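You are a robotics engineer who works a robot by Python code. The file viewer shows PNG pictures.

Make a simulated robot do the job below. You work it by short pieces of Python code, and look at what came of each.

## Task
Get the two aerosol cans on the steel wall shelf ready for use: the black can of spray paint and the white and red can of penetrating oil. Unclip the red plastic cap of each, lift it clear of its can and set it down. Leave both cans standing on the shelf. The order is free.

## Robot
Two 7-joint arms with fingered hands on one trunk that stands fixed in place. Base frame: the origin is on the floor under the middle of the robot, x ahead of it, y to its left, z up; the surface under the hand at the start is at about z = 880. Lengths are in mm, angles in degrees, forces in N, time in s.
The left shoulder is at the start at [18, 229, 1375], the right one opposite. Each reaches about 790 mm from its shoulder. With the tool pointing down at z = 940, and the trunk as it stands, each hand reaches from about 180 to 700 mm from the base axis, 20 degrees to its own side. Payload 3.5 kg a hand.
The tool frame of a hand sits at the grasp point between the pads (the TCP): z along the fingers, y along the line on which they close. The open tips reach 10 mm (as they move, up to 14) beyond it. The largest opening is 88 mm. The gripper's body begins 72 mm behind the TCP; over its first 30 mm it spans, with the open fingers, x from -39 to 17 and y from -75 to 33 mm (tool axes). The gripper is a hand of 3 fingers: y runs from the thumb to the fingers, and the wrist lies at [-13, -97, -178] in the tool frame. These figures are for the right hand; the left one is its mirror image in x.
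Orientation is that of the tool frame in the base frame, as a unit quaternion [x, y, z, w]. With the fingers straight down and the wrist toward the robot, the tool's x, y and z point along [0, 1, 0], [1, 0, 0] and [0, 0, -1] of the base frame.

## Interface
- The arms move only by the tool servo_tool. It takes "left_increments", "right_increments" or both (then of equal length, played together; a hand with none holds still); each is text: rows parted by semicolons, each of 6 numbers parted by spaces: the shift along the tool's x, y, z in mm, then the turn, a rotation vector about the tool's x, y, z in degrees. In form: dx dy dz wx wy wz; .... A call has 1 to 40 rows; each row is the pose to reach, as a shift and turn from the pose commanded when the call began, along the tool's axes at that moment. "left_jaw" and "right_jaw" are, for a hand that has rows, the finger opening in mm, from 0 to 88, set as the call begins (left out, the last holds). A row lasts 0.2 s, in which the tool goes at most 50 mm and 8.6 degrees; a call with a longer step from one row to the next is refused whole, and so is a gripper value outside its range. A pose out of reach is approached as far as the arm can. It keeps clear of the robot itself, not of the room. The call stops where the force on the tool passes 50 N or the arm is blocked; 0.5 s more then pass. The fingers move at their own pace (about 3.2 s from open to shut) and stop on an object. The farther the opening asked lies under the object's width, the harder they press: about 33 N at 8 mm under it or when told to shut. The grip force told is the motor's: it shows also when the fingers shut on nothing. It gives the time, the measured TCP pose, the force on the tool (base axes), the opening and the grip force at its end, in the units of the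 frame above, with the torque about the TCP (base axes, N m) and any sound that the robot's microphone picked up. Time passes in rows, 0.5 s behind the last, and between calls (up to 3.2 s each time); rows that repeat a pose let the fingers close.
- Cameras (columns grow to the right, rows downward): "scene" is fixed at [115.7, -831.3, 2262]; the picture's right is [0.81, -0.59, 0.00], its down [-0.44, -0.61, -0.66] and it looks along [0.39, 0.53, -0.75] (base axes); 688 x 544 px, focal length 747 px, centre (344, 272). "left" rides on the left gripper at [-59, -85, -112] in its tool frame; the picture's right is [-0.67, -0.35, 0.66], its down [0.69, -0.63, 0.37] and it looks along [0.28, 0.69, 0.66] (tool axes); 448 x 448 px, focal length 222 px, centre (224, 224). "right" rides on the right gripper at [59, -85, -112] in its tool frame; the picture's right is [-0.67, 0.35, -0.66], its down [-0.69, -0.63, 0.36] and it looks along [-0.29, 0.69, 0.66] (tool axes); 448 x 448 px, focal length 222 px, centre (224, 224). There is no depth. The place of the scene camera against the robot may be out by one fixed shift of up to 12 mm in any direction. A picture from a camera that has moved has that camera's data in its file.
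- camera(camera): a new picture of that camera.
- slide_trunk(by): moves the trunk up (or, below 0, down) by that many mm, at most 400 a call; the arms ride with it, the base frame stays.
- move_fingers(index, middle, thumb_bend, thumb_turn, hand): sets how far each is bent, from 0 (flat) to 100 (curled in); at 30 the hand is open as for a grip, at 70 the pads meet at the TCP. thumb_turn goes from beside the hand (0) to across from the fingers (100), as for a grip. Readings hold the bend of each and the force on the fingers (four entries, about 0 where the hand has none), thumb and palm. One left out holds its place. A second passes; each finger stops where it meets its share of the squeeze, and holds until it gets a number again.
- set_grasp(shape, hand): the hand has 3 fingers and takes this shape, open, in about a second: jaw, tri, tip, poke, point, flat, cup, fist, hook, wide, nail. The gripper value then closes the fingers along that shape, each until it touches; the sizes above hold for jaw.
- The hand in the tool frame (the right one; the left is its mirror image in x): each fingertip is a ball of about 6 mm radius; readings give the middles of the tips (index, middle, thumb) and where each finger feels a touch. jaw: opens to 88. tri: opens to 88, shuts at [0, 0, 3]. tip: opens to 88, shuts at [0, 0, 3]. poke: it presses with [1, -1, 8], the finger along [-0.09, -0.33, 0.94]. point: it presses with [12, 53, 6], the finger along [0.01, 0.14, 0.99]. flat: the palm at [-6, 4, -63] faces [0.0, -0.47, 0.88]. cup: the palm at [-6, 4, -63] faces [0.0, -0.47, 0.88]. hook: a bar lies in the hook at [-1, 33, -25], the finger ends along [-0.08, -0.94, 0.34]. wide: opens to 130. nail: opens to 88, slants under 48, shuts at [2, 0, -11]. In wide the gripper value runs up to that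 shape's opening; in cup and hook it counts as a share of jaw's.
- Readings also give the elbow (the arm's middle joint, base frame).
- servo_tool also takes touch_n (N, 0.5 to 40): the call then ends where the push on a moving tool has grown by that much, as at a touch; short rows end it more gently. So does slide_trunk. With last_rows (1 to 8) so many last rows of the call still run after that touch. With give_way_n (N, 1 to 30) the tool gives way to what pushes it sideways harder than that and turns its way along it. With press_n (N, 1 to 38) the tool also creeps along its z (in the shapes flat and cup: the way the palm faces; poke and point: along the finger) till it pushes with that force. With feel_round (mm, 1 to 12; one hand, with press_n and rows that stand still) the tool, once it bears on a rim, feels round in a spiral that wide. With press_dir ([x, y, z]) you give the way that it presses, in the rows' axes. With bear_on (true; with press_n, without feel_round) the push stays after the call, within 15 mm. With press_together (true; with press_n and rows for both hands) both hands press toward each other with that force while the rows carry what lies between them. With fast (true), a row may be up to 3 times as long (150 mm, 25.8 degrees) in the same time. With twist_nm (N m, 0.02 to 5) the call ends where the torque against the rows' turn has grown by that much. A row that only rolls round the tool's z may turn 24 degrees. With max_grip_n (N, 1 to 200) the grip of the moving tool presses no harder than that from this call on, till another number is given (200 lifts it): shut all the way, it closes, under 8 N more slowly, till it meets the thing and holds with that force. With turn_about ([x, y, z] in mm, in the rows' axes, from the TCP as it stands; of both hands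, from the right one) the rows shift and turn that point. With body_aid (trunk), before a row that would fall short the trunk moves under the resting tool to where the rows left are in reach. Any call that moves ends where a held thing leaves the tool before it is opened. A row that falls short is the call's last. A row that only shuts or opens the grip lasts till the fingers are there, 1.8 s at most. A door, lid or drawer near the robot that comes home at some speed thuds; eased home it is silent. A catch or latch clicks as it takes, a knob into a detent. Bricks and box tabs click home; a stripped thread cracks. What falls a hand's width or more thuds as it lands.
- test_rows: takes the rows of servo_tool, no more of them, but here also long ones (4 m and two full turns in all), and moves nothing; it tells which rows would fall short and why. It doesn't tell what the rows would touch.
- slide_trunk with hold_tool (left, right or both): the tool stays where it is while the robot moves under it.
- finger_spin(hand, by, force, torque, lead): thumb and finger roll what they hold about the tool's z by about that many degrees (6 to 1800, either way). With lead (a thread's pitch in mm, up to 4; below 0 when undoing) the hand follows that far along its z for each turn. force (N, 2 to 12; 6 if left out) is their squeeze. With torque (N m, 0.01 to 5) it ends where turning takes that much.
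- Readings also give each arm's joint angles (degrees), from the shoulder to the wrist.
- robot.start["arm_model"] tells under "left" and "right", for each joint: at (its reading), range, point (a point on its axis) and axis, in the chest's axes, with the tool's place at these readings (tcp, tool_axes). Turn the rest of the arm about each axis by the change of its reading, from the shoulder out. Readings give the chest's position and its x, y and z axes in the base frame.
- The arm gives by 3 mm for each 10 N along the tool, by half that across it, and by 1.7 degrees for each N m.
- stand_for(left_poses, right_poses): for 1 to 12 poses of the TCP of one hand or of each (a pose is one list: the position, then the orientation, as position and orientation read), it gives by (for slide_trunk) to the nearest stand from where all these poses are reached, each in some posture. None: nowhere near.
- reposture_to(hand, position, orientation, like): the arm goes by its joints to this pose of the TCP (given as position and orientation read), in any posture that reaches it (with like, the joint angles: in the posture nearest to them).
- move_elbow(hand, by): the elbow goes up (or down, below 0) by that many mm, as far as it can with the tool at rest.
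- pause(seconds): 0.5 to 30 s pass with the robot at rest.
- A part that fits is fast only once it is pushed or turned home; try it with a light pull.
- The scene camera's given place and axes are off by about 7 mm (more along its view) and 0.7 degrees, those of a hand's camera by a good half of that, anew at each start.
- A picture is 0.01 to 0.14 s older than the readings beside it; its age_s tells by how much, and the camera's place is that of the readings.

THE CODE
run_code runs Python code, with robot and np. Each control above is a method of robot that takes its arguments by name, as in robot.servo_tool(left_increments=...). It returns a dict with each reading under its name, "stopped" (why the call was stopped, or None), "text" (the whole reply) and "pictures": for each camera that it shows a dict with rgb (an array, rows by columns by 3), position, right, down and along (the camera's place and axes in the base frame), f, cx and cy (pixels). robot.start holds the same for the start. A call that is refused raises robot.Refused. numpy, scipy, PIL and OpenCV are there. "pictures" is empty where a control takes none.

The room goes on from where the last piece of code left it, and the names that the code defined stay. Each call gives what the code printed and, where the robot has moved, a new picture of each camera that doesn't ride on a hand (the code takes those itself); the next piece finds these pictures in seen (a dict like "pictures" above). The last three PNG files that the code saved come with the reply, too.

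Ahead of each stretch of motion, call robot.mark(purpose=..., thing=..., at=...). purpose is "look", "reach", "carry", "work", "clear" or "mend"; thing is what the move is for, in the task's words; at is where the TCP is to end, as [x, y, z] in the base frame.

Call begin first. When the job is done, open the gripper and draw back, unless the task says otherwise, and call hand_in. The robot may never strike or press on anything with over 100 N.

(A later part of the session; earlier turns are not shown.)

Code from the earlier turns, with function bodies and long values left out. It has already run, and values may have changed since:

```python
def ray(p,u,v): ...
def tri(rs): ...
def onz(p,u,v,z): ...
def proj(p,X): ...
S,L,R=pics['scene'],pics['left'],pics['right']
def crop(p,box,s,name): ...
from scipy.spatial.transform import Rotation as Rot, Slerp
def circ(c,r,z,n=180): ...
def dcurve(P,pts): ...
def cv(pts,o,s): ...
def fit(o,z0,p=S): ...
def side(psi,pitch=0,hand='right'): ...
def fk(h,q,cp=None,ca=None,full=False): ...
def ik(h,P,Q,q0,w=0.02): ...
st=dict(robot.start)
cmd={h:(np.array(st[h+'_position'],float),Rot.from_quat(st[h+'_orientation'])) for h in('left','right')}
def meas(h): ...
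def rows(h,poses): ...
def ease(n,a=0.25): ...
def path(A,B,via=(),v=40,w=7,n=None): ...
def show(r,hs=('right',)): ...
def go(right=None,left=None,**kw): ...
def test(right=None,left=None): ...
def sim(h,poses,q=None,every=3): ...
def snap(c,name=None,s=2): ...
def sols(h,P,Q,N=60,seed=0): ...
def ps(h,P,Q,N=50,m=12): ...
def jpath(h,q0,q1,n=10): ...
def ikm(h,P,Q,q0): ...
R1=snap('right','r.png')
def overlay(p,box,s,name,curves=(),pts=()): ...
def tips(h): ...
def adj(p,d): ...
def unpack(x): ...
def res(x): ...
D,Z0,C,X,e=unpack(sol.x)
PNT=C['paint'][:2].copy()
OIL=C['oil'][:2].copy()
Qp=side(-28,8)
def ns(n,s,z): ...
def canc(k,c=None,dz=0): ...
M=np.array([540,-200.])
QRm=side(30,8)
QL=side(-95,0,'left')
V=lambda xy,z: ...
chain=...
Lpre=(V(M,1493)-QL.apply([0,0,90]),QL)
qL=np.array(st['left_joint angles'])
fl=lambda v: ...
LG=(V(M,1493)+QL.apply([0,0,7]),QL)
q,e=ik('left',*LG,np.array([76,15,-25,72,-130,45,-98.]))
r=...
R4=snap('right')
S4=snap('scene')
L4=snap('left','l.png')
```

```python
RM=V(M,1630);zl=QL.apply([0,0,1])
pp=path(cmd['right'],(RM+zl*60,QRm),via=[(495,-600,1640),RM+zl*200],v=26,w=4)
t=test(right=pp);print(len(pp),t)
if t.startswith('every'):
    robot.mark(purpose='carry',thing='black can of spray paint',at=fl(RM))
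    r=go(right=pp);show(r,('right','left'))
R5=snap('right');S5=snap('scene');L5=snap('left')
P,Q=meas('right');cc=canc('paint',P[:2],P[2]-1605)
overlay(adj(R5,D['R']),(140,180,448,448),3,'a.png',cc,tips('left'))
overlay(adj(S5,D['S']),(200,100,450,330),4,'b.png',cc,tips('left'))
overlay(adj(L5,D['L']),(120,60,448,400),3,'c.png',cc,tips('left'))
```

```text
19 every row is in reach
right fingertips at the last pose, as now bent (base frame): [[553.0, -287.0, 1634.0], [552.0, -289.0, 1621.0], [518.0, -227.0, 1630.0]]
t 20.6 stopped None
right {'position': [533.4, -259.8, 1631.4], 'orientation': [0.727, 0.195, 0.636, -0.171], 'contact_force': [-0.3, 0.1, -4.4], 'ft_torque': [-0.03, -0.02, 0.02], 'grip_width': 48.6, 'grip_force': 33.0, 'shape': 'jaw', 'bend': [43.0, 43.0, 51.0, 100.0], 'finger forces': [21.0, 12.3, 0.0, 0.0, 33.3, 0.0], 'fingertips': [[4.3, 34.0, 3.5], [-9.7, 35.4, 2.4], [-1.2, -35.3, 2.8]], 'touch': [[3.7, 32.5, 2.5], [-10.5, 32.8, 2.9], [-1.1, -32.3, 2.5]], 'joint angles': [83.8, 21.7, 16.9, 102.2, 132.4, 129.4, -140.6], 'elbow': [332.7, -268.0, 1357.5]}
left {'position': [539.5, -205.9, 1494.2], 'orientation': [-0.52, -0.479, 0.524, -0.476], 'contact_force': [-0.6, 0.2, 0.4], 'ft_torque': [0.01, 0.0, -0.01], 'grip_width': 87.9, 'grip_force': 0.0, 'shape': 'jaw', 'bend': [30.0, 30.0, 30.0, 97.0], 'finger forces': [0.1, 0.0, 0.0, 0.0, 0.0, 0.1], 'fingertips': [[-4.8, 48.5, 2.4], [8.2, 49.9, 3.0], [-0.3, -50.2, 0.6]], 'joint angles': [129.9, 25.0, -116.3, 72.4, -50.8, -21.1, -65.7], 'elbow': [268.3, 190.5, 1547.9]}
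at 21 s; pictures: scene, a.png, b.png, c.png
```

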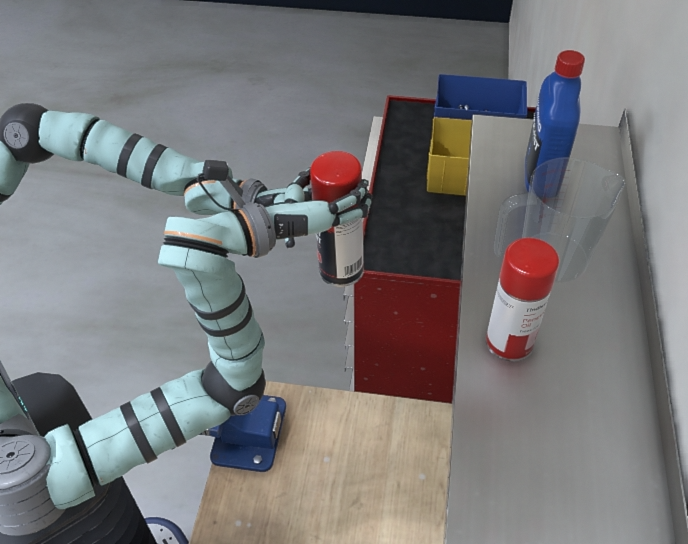

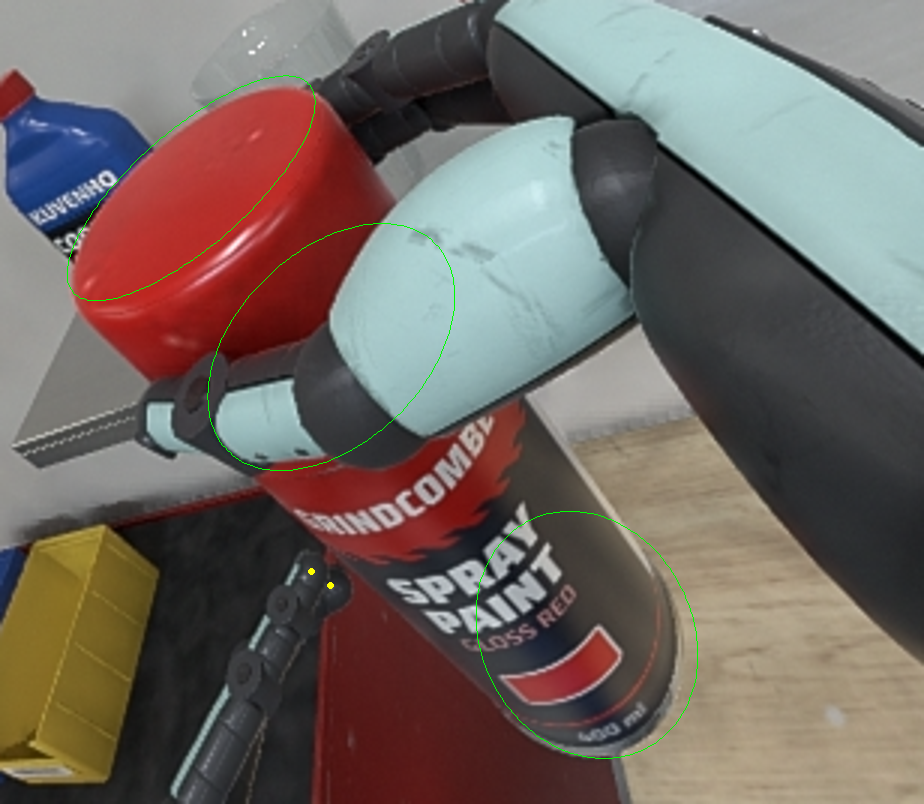

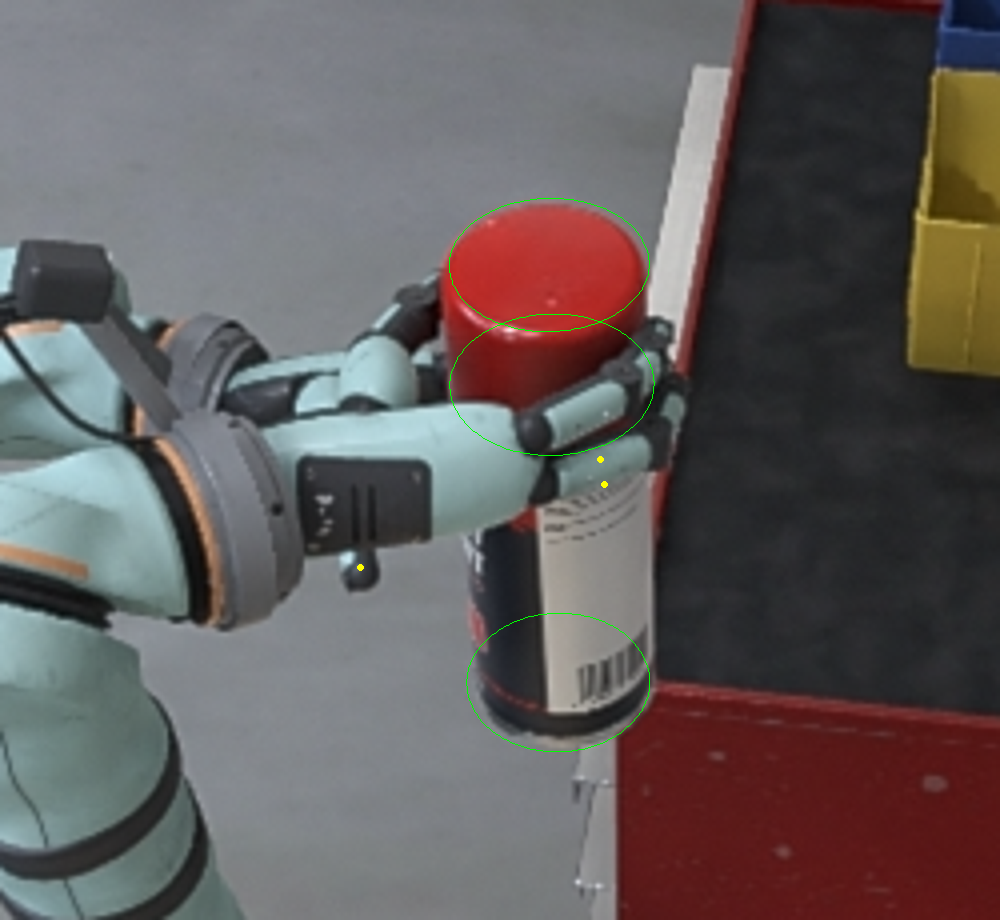

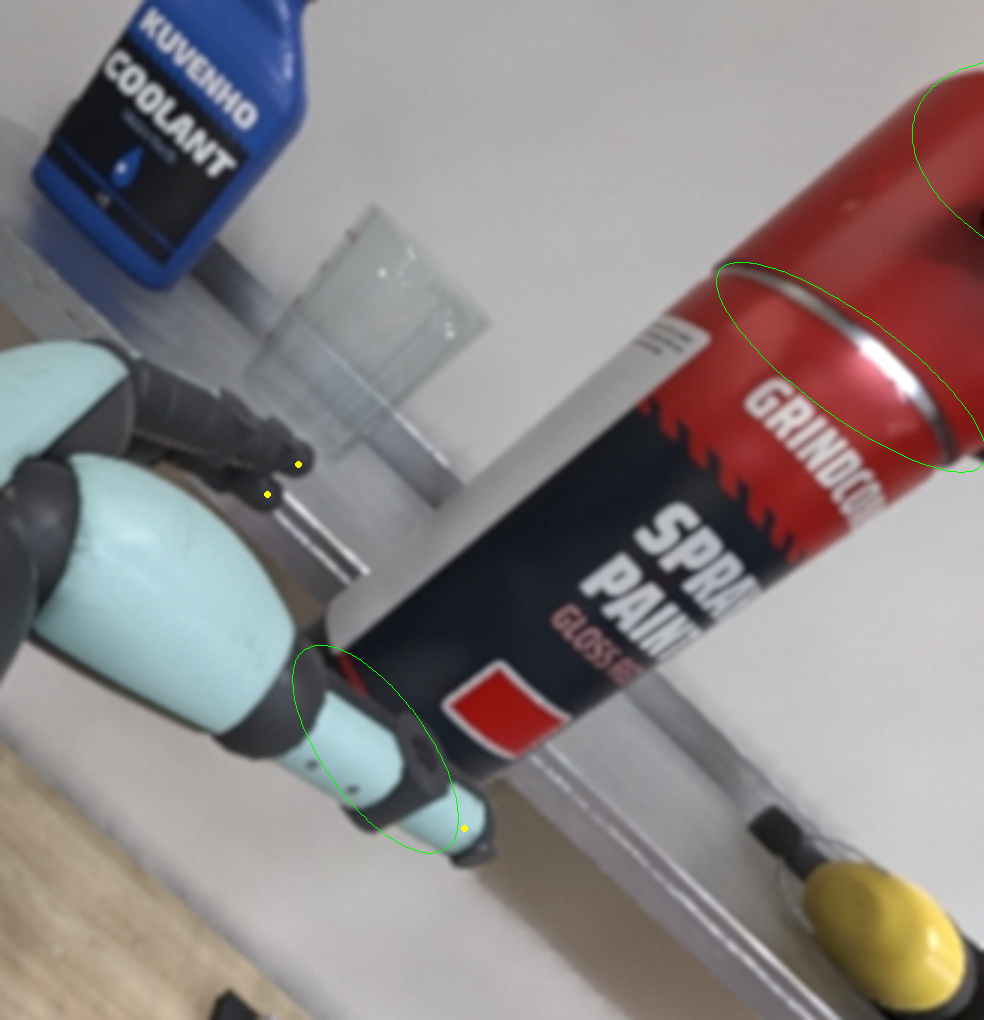

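```python
r=go(right=path(cmd['right'],(RM,QRm),v=16));show(r,('right','left'))
if not r['stopped'] and max(r['left_finger forces'])<2:
    robot.mark(purpose='reach',thing='black can of spray paint',at=fl(LG[0]))
    r=go(left=[cmd['left']]*4,left_jaw=0);show(r,('right','left'))
def views(k,dz,c=None):
    global Rv,Sv,Lv
    Rv=snap('right');Sv=snap('scene');Lv=snap('left')
    cc=canc(k,M if c is None else c,dz)
    overlay(adj(Rv,D['R']),(140,180,448,448),3,'a.png',cc,tips('left'))
    overlay(adj(Sv,D['S']),(180,60,430,300),4,'b.png',cc,tips('left'))
    overlay(adj(Lv,D['L']),(120,0,448,380),3,'c.png',cc,tips('left'))
views('paint',25)
```

```text
t 22.3 stopped None
right {'position': [538.8, -198.4, 1631.4], 'orientation': [0.727, 0.195, 0.636, -0.171], 'contact_force': [0.9, -0.1, -4.2], 'ft_torque': [-0.01, 0.0, 0.04], 'grip_width': 48.6, 'grip_force': 33.3, 'shape': 'jaw', 'bend': [43.0, 43.0, 51.0, 100.0], 'finger forces': [21.0, 12.3, 0.0, 0.1, 33.2, 0.0], 'fingertips': [[4.3, 34.0, 3.5], [-9.7, 35.4, 2.4], [-1.2, -35.3, 2.8]], 'touch': [[3.6, 33.1, 3.2], [-9.4, 32.7, 3.4], [-0.6, -32.0, 2.3]], 'joint angles': [85.9, 16.5, 10.6, 100.8, 127.2, 129.0, -135.1], 'elbow': [336.1, -232.3, 1359.5]}
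left {'position': [539.5, -205.7, 1494.3], 'orientation': [-0.52, -0.479, 0.524, -0.476], 'contact_force': [0.3, -0.3, 0.3], 'ft_torque': [-0.01, 0.01, -0.01], 'grip_width': 87.9, 'grip_force': 0.1, 'shape': 'jaw', 'bend': [30.0, 30.0, 30.0, 97.0], 'finger forces': [0.2, 0.0, 0.1, 0.0, 0.0, 0.0], 'fingertips': [[-4.8, 48.5, 2.4], [8.2, 49.9, 3.0], [-0.3, -50.2, 0.6]], 'joint angles': [129.9, 25.0, -116.3, 72.4, -50.8, -21.1, -65.7], 'elbow': [268.3, 190.5, 1547.9]}
t 25.3 stopped None
right {'position': [538.4, -198.4, 1631.8], 'orientation': [0.726, 0.195, 0.637, -0.171], 'contact_force': [0.6, 0.3, -5.8], 'mean force': [0.1, 0.13, -4.36], 'ft_torque': [0.06, 0.09, -0.03], 'grip_width': 48.6, 'grip_force': 33.1, 'shape': 'jaw', 'bend': [43.0, 43.0, 51.0, 99.0], 'finger forces': [21.4, 12.0, 0.1, 0.0, 33.3, 0.0], 'fingertips': [[4.9, 35.4, 3.3], [-9.7, 35.4, 2.4], [-0.4, -35.5, 2.7]], 'touch': [[6.2, 32.5, 2.3], [-10.2, 32.5, 3.6], [0.3, -31.7, 1.6]], 'joint angles': [86.0, 16.6, 10.5, 100.8, 127.0, 129.3, -135.1], 'elbow': [331.7, -234.3, 1361.4]}
left {'position': [539.5, -206.0, 1494.5], 'orientation': [-0.52, -0.478, 0.523, -0.477], 'contact_force': [0.8, -0.7, 1.9], 'mean force': [-0.06, -0.3, 0.42], 'ft_torque': [-0.01, -0.11, 0.05], 'grip_width': 48.6, 'grip_force': 33.4, 'shape': 'jaw', 'bend': [44.0, 43.0, 54.0, 99.0], 'finger forces': [22.6, 12.5, 0.0, 0.0, 34.9, 0.0], 'fingertips': [[-4.5, 35.4, 3.1], [8.5, 35.3, 2.8], [0.4, -32.7, 3.0]], 'touch': [[-4.5, 32.5, 0.8], [9.5, 32.0, 1.1], [-0.2, -30.6, -2.3]], 'joint angles': [130.1, 24.8, -116.5, 72.4, -50.1, -21.4, -66.1], 'elbow': [266.9, 191.0, 1542.9]}
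at 25 s; pictures: scene, a.png, b.png, c.png
```

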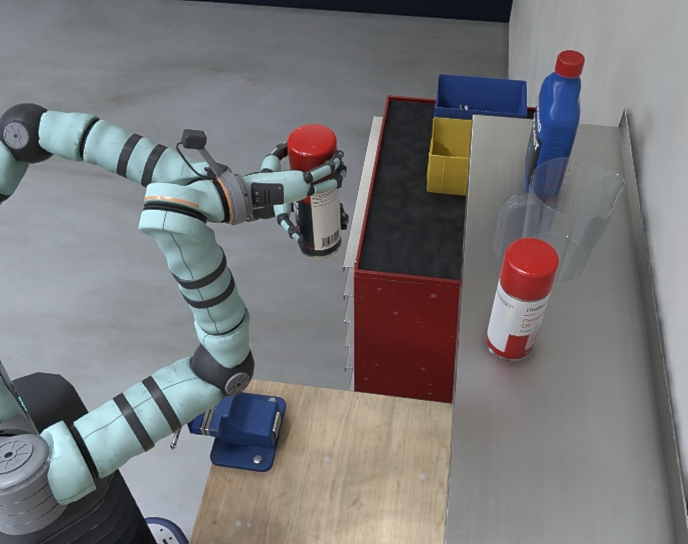

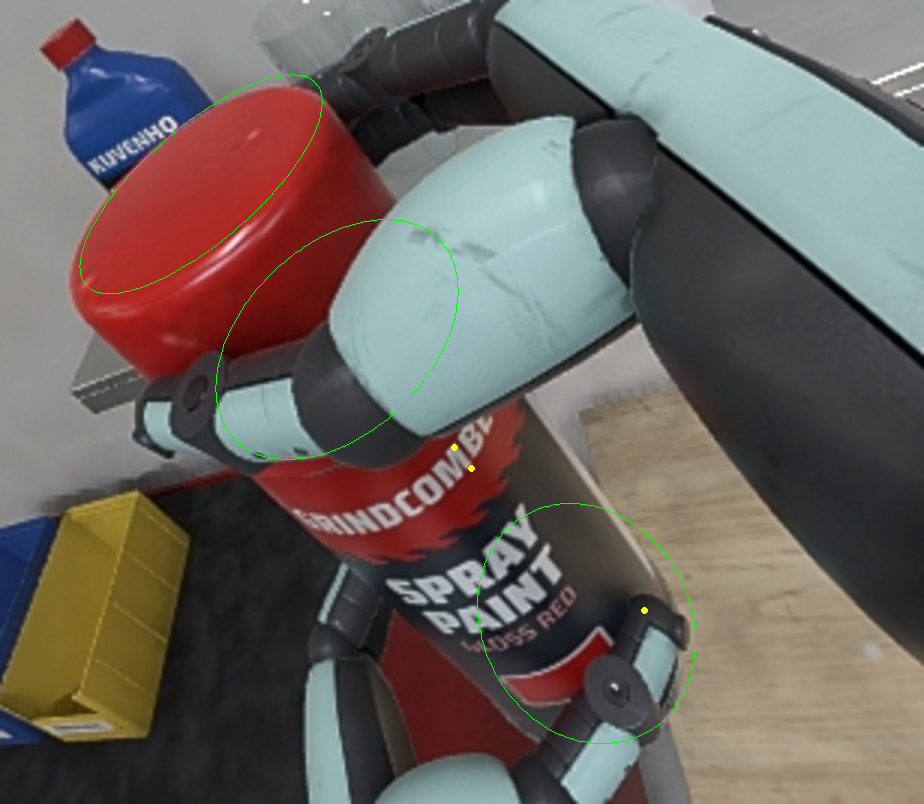

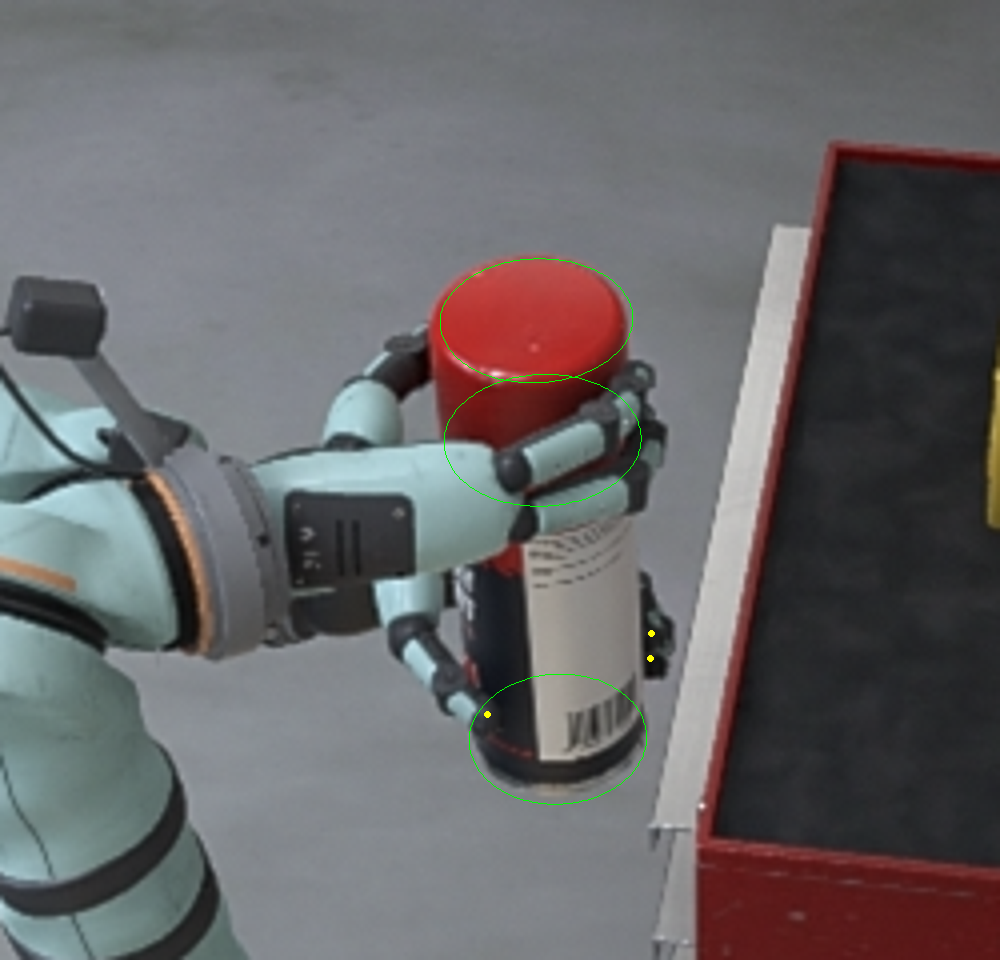

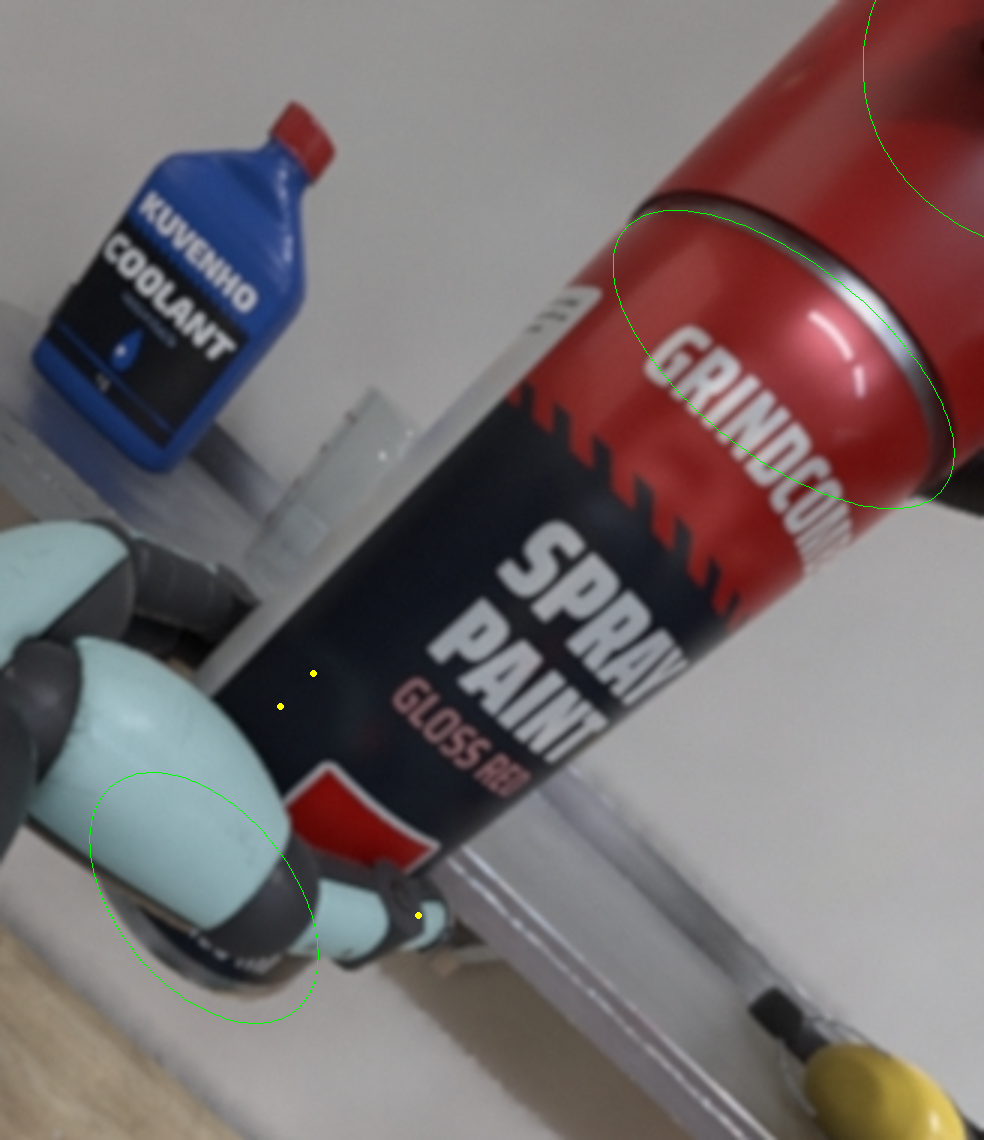

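```python
robot.mark(purpose='work',thing='red cap of the spray paint can',at=fl(RM+[0,0,70]))
r=go(right=[(RM+[0,0,z],QRm) for z in(1.5,3.5,6,8.5,11,13.5,16,18.5,21)]);show(r,('right','left'));print([l for l in r['text'].split('\n') if not l.startswith(('left_','right_'))])
views('paint',26)
```

```text
t 27.5 stopped None
right {'position': [539.1, -199.1, 1653.5], 'orientation': [0.726, 0.195, 0.637, -0.171], 'contact_force': [0.5, -0.5, -0.3], 'ft_torque': [0.0, -0.01, -0.02], 'grip_width': 48.6, 'grip_force': 33.3, 'shape': 'jaw', 'bend': [43.0, 43.0, 52.0, 99.0], 'finger forces': [21.4, 11.9, 0.0, 0.0, 33.2, 0.1], 'fingertips': [[5.8, 35.2, 2.6], [-9.7, 35.4, 2.4], [1.0, -36.1, 3.3]], 'touch': [[6.3, 32.1, 4.4], [-9.8, 31.8, 2.1], [1.4, -31.5, 1.8]], 'joint angles': [89.5, 17.6, 11.0, 97.1, 127.5, 129.0, -135.4], 'elbow': [332.5, -235.4, 1381.4]}
left {'position': [539.7, -206.7, 1492.8], 'orientation': [-0.519, -0.478, 0.523, -0.477], 'contact_force': [-0.1, -0.2, -1.0], 'ft_torque': [-0.04, -0.01, 0.01], 'grip_width': 48.6, 'grip_force': 32.4, 'shape': 'jaw', 'bend': [44.0, 43.0, 55.0, 100.0], 'finger forces': [22.8, 12.3, 0.1, 0.1, 34.5, 0.1], 'fingertips': [[-3.4, 36.0, 2.7], [10.1, 34.8, 2.5], [0.1, -33.5, 1.9]], 'touch': [[-3.1, 32.7, 0.7], [9.0, 32.1, 3.2], [-0.8, -30.5, -2.1]], 'joint angles': [130.0, 24.8, -116.7, 72.7, -49.5, -21.8, -66.4], 'elbow': [266.9, 191.0, 1542.9]}
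heard pop
['clock: 27.5', "right joints allow a turn about the tool's z of: [220.0, -50.0]", 'trunk travel left (down, up): [-410.0, 44.0]', 'chest position: [-24.0, -0.9, 1335.4]', 'chest axes: [[1.0, 0.0, -0.0095], [0.0, 1.0, 0.0008], [0.0095, -0.0008, 1.0]]', 'heard: pop']
at 27 s; pictures: scene, a.png, b.png, c.png
```

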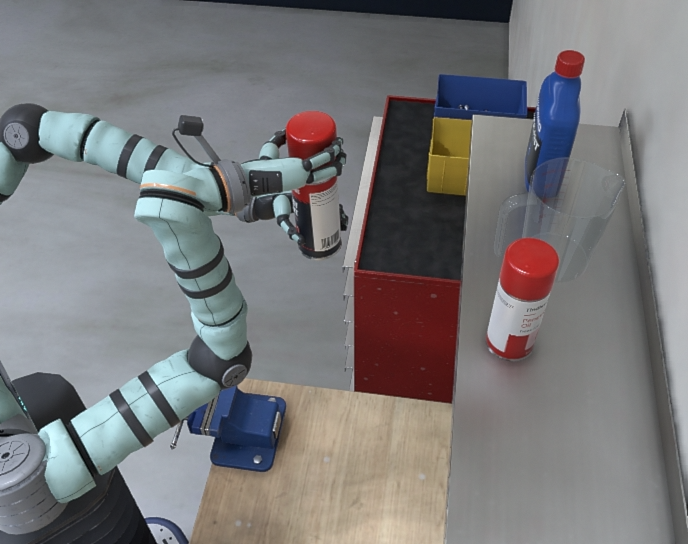

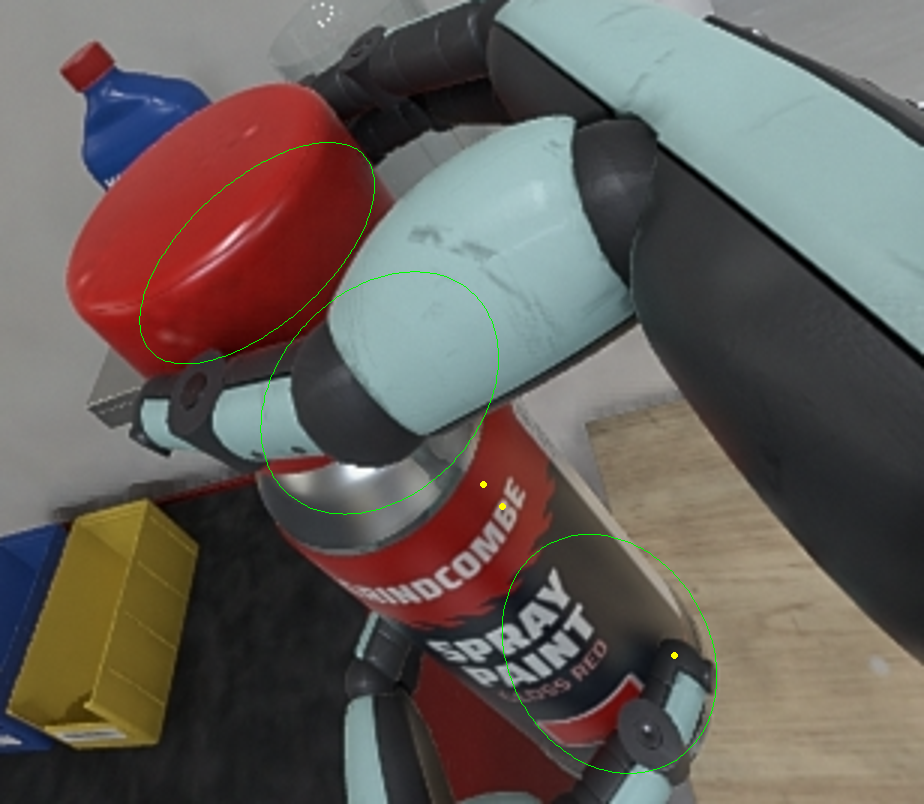

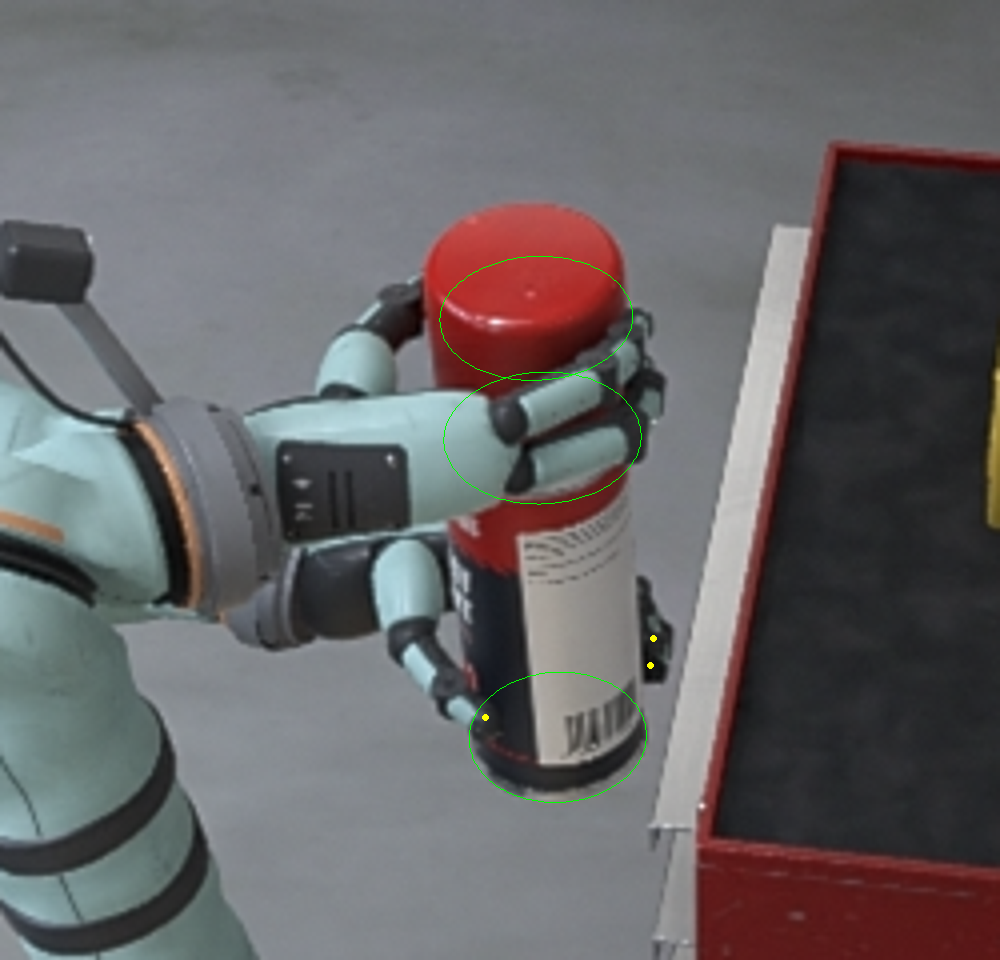

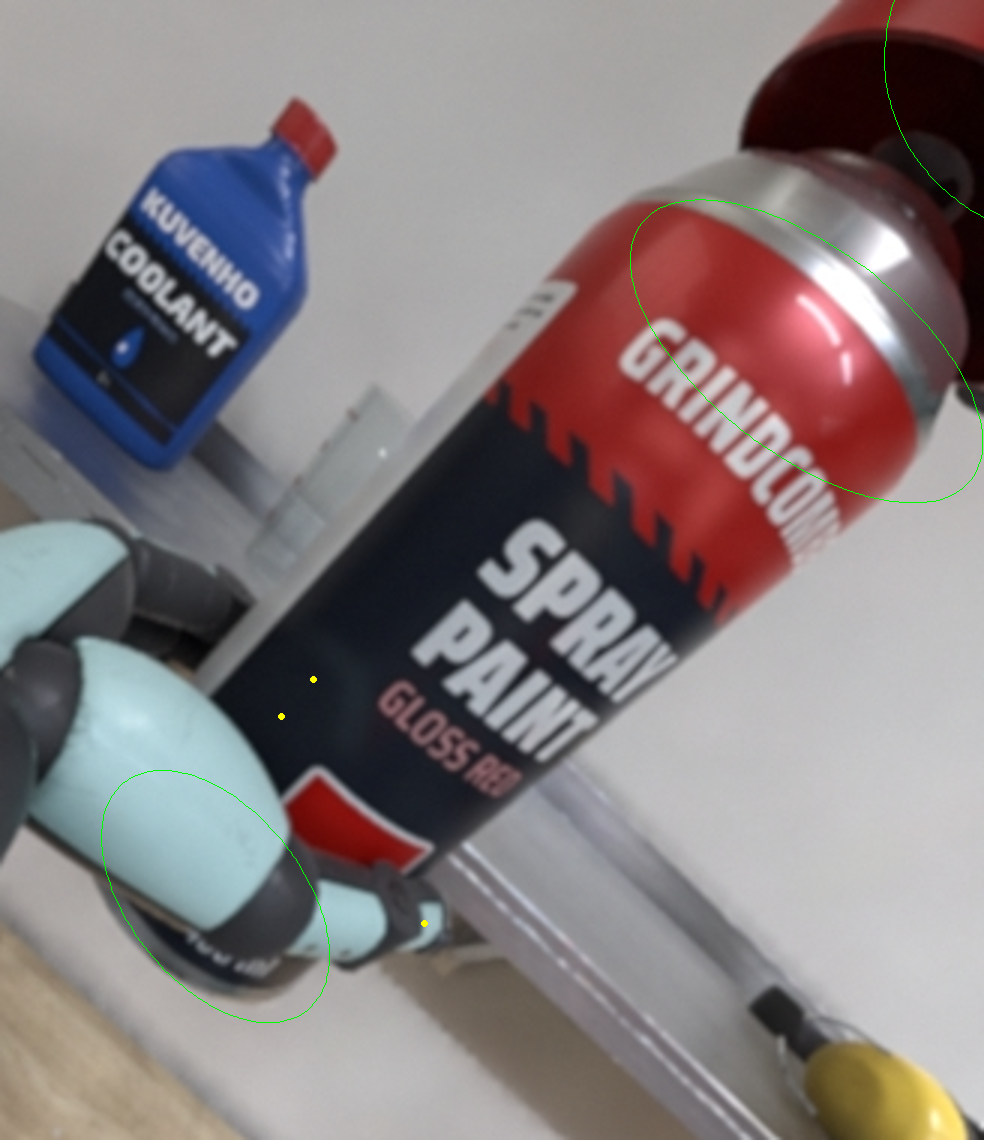

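```python
def NS(P): return np.array([(P[0]-P[1])*.70711,(P[0]+P[1])*.70711,P[2]]).round()
Ra=adj(R,D['R']);La=adj(L4,D['L']);R1a=adj(R1,D['R']);Sa=adj(S,D['S'])
for u in((293,375),(292,356),(300,349),(273,380)): print(u,NS(onz(Ra,*u,1470)),NS(onz(Ra,*u,1440)))
print('jug',NS(onz(Sa,553,258,1430)),'handle',NS(onz(Sa,498,252,1460)),NS(onz(Sa,507,200,1560)))
cs=[]
for n_,s_ in((785,-172),(790,20),(814,-92)):
    c=ns(n_,s_,0);cs+=[circ(c,33,1430),circ(c,31,1482)]
grid=[np.array([ns(737,s_,1430),ns(980,s_,1430)]) for s_ in(-200,-250,-300)]
overlay(Ra,(200,250,380,448),5,'a.png',cs+grid)
overlay(La,(280,250,448,448),5,'b.png',cs+grid)
overlay(R1a,(160,190,380,448),4,'c.png',cs+grid)
```

```text
(293, 375) [ 813. -247. 1470.] [ 853. -264. 1440.]
(292, 356) [ 829. -215. 1470.] [ 870. -230. 1440.]
(300, 349) [ 867. -213. 1470.] [ 911. -227. 1440.]
(273, 380) [ 747. -230. 1470.] [ 781. -246. 1440.]
jug [ 870.  286. 1430.] handle [ 784.  258. 1460.] [ 782.  263. 1560.]
at 27 s; pictures: a.png, b.png, c.png
```

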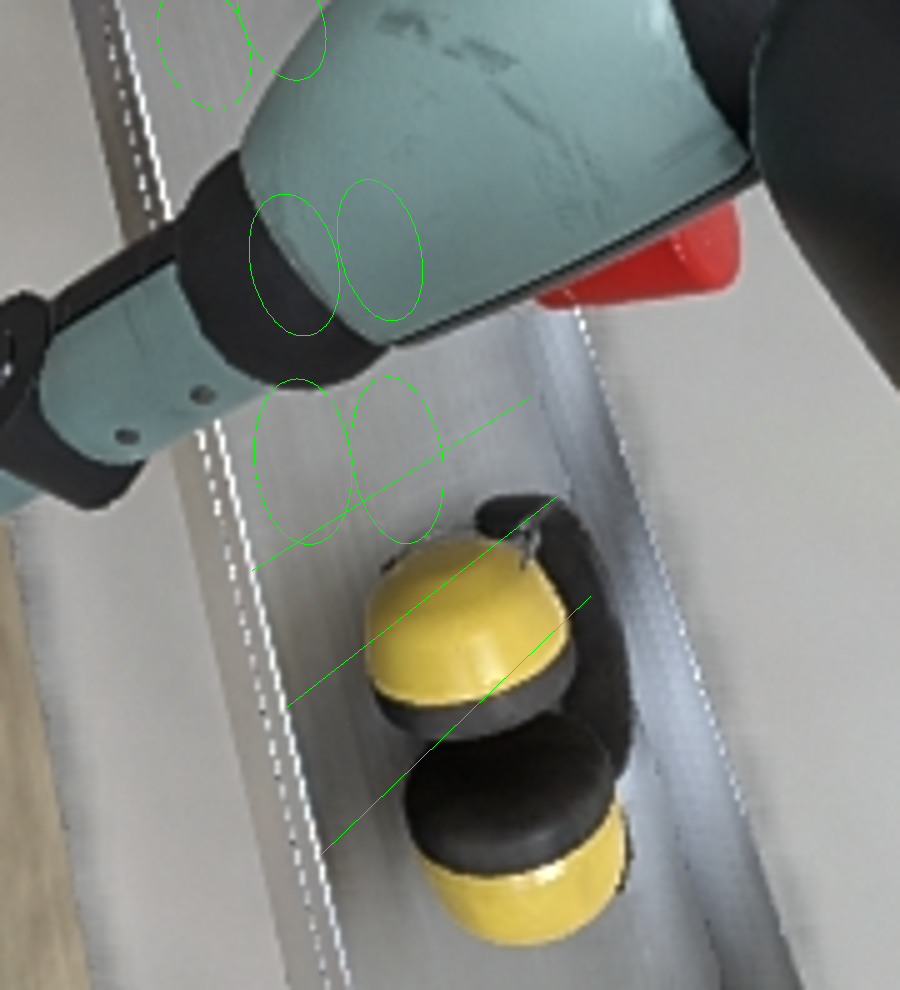

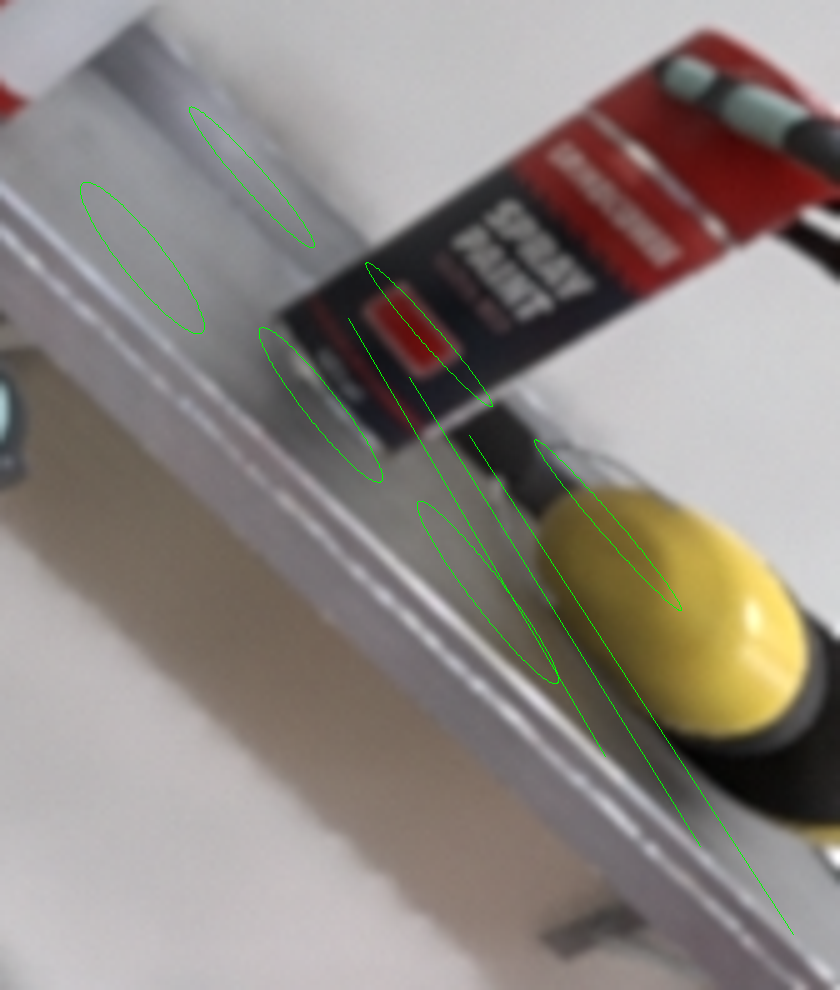

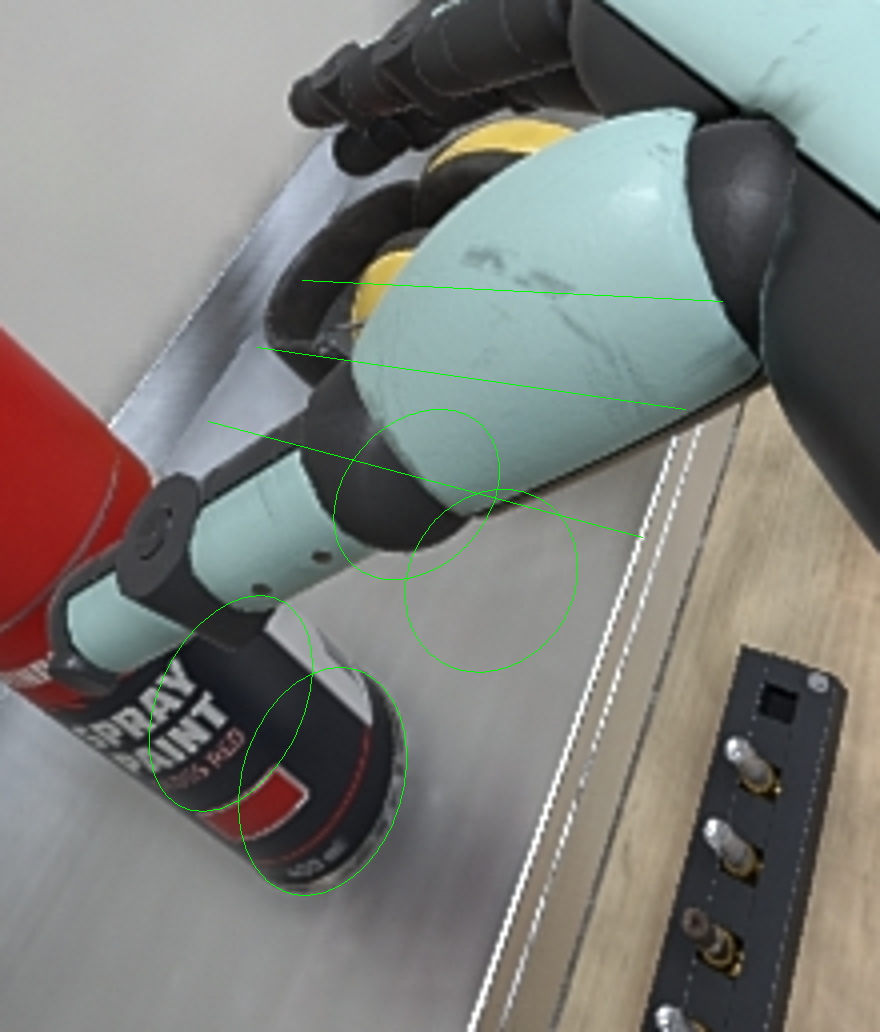

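```python
def spl(W,v=35,w=6,a=0.2):
    # smooth path through waypoints (pos,rot)
    from scipy.interpolate import PchipInterpolator
    P=np.array([x[0] for x in W],float);rv=np.array([(W[0][1].inv()*x[1]).as_rotvec() for x in W])
    d=np.r_[0,np.cumsum(np.maximum(np.linalg.norm(np.diff(P,axis=0),axis=1)/v,np.degrees(np.linalg.norm(np.diff(rv,axis=0),axis=1))/w))]
    f=PchipInterpolator(d,np.c_[P,rv]);T=np.linspace(0,d[-1],600);Y=f(T)
    c=np.r_[0,np.cumsum(np.maximum(np.linalg.norm(np.diff(Y[:,:3],axis=0),axis=1)/v,np.degrees(np.linalg.norm(np.diff(Y[:,3:],axis=0),axis=1))/w))]
    n=1
    while max(np.diff(np.r_[0,ease(n,a)]))*c[-1]>1:n+=1
    return [(y[:3],W[0][1]*Rot.from_rotvec(y[3:])) for y in f(np.interp(ease(n,a)*c[-1],c,T))]
Qc1=side(-35,8);C1=ns(781,-148,1458)
pp=spl([cmd['right'],(RM+[0,0,62],QRm),(V((530,-265),1695),side(24,8)),(V((470,-500),1590),side(-10,8)),(ns(765,-130,1490),Qc1),(C1+[0,0,9],Qc1)],v=40)
t=test(right=pp);print(len(pp),t)
for P,Q in pp:print(P,NS(P))
if t.startswith('every'):
    robot.mark(purpose='carry',thing='red cap of the spray paint can',at=fl(C1))
    r=go(right=pp);show(r,('right','left'))
Rv=snap('right');Sv=snap('scene');Lv=snap('left')
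P,Q=meas('right');cs=[circ(P,33,P[2]-28),circ(P,31,P[2]+22)]
overlay(adj(Rv,D['R']),(100,100,448,448),3,'a.png',cs)
overlay(adj(Sv,D['S']),(330,380,560,544),4,'b.png',cs)
overlay(adj(Lv,D['L']),(120,0,448,448),3,'c.png',cs+canc('paint',M,24))
```

```text
18 every row is in reach
right fingertips at the last pose, as now bent (base frame): [[431.0, -687.0, 1472.0], [428.0, -686.0, 1456.0], [470.0, -629.0, 1467.0]]
[ 540.  -200.  1662.2] [ 523.  240. 1662.]
[ 540.  -200.  1684.3] [ 523.  240. 1684.]
[ 536.5 -224.6 1694.3] [ 538.  220. 1694.]
[ 530.4 -263.  1695. ] [ 561.  189. 1695.]
[ 522.4 -300.9 1691.3] [ 582.  157. 1691.]
[ 513.3 -337.2 1680.9] [ 601.  125. 1681.]
[ 503.6 -371.7 1665.9] [ 619.   93. 1666.]
[ 494.  -404.9 1648.1] [ 636.   63. 1648.]
[ 484.9 -437.3 1628.5] [ 652.   34. 1629.]
[ 476.6 -469.5 1608.4] [ 669.    5. 1608.]
[ 469.6 -502.3 1588.6] [ 687.  -23. 1589.]
[ 464.2 -530.5 1570.8] [ 703.  -47. 1571.]
[ 459.8 -554.5 1553.9] [ 717.  -67. 1554.]
[ 455.6 -579.  1535.1] [ 732.  -87. 1535.]
[ 451.5 -608.  1511.3] [ 749. -111. 1511.]
[ 449.  -632.9 1490. ] [ 765. -130. 1490.]
[ 448.  -648.9 1474.9] [ 776. -142. 1475.]
[ 447.6 -656.9 1467. ] [ 781. -148. 1467.]
t 31.5 stopped None
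right {'position': [448.2, -655.4, 1467.1], 'orientation': [0.718, -0.225, 0.629, 0.196], 'contact_force': [-0.1, -0.2, 0.3], 'ft_torque': [0.03, 0.0, -0.02], 'grip_width': 48.5, 'grip_force': 32.9, 'shape': 'jaw', 'bend': [43.0, 43.0, 53.0, 99.0], 'finger forces': [21.7, 11.7, 0.0, 0.0, 33.5, 0.0], 'fingertips': [[4.4, 34.9, 3.2], [-9.5, 37.1, 2.6], [1.0, -36.1, 3.3]], 'touch': [[3.9, 33.5, 3.6], [-8.7, 32.3, 2.9], [1.2, -32.5, 1.7]], 'joint angles': [47.2, 40.8, 31.5, 99.2, 115.6, 99.3, -109.5], 'elbow': [241.1, -419.5, 1223.0]}
left {'position': [539.9, -206.9, 1492.7], 'orientation': [-0.519, -0.478, 0.523, -0.477], 'contact_force': [0.2, -0.1, -0.2], 'ft_torque': [-0.06, -0.01, 0.0], 'grip_width': 48.6, 'grip_force': 33.0, 'shape': 'jaw', 'bend': [44.0, 43.0, 55.0, 100.0], 'finger forces': [22.7, 12.4, 0.0, 0.0, 34.5, 0.0], 'fingertips': [[-3.4, 36.0, 2.7], [10.1, 34.8, 2.5], [0.1, -33.5, 1.9]], 'touch': [[-4.1, 32.5, 2.0], [10.7, 32.4, 3.4], [-1.0, -31.2, -2.1]], 'joint angles': [129.9, 25.0, -116.6, 72.8, -49.8, -21.8, -66.3], 'elbow': [268.4, 193.8, 1546.8]}
at 31 s; pictures: scene, a.png, b.png, c.png
```

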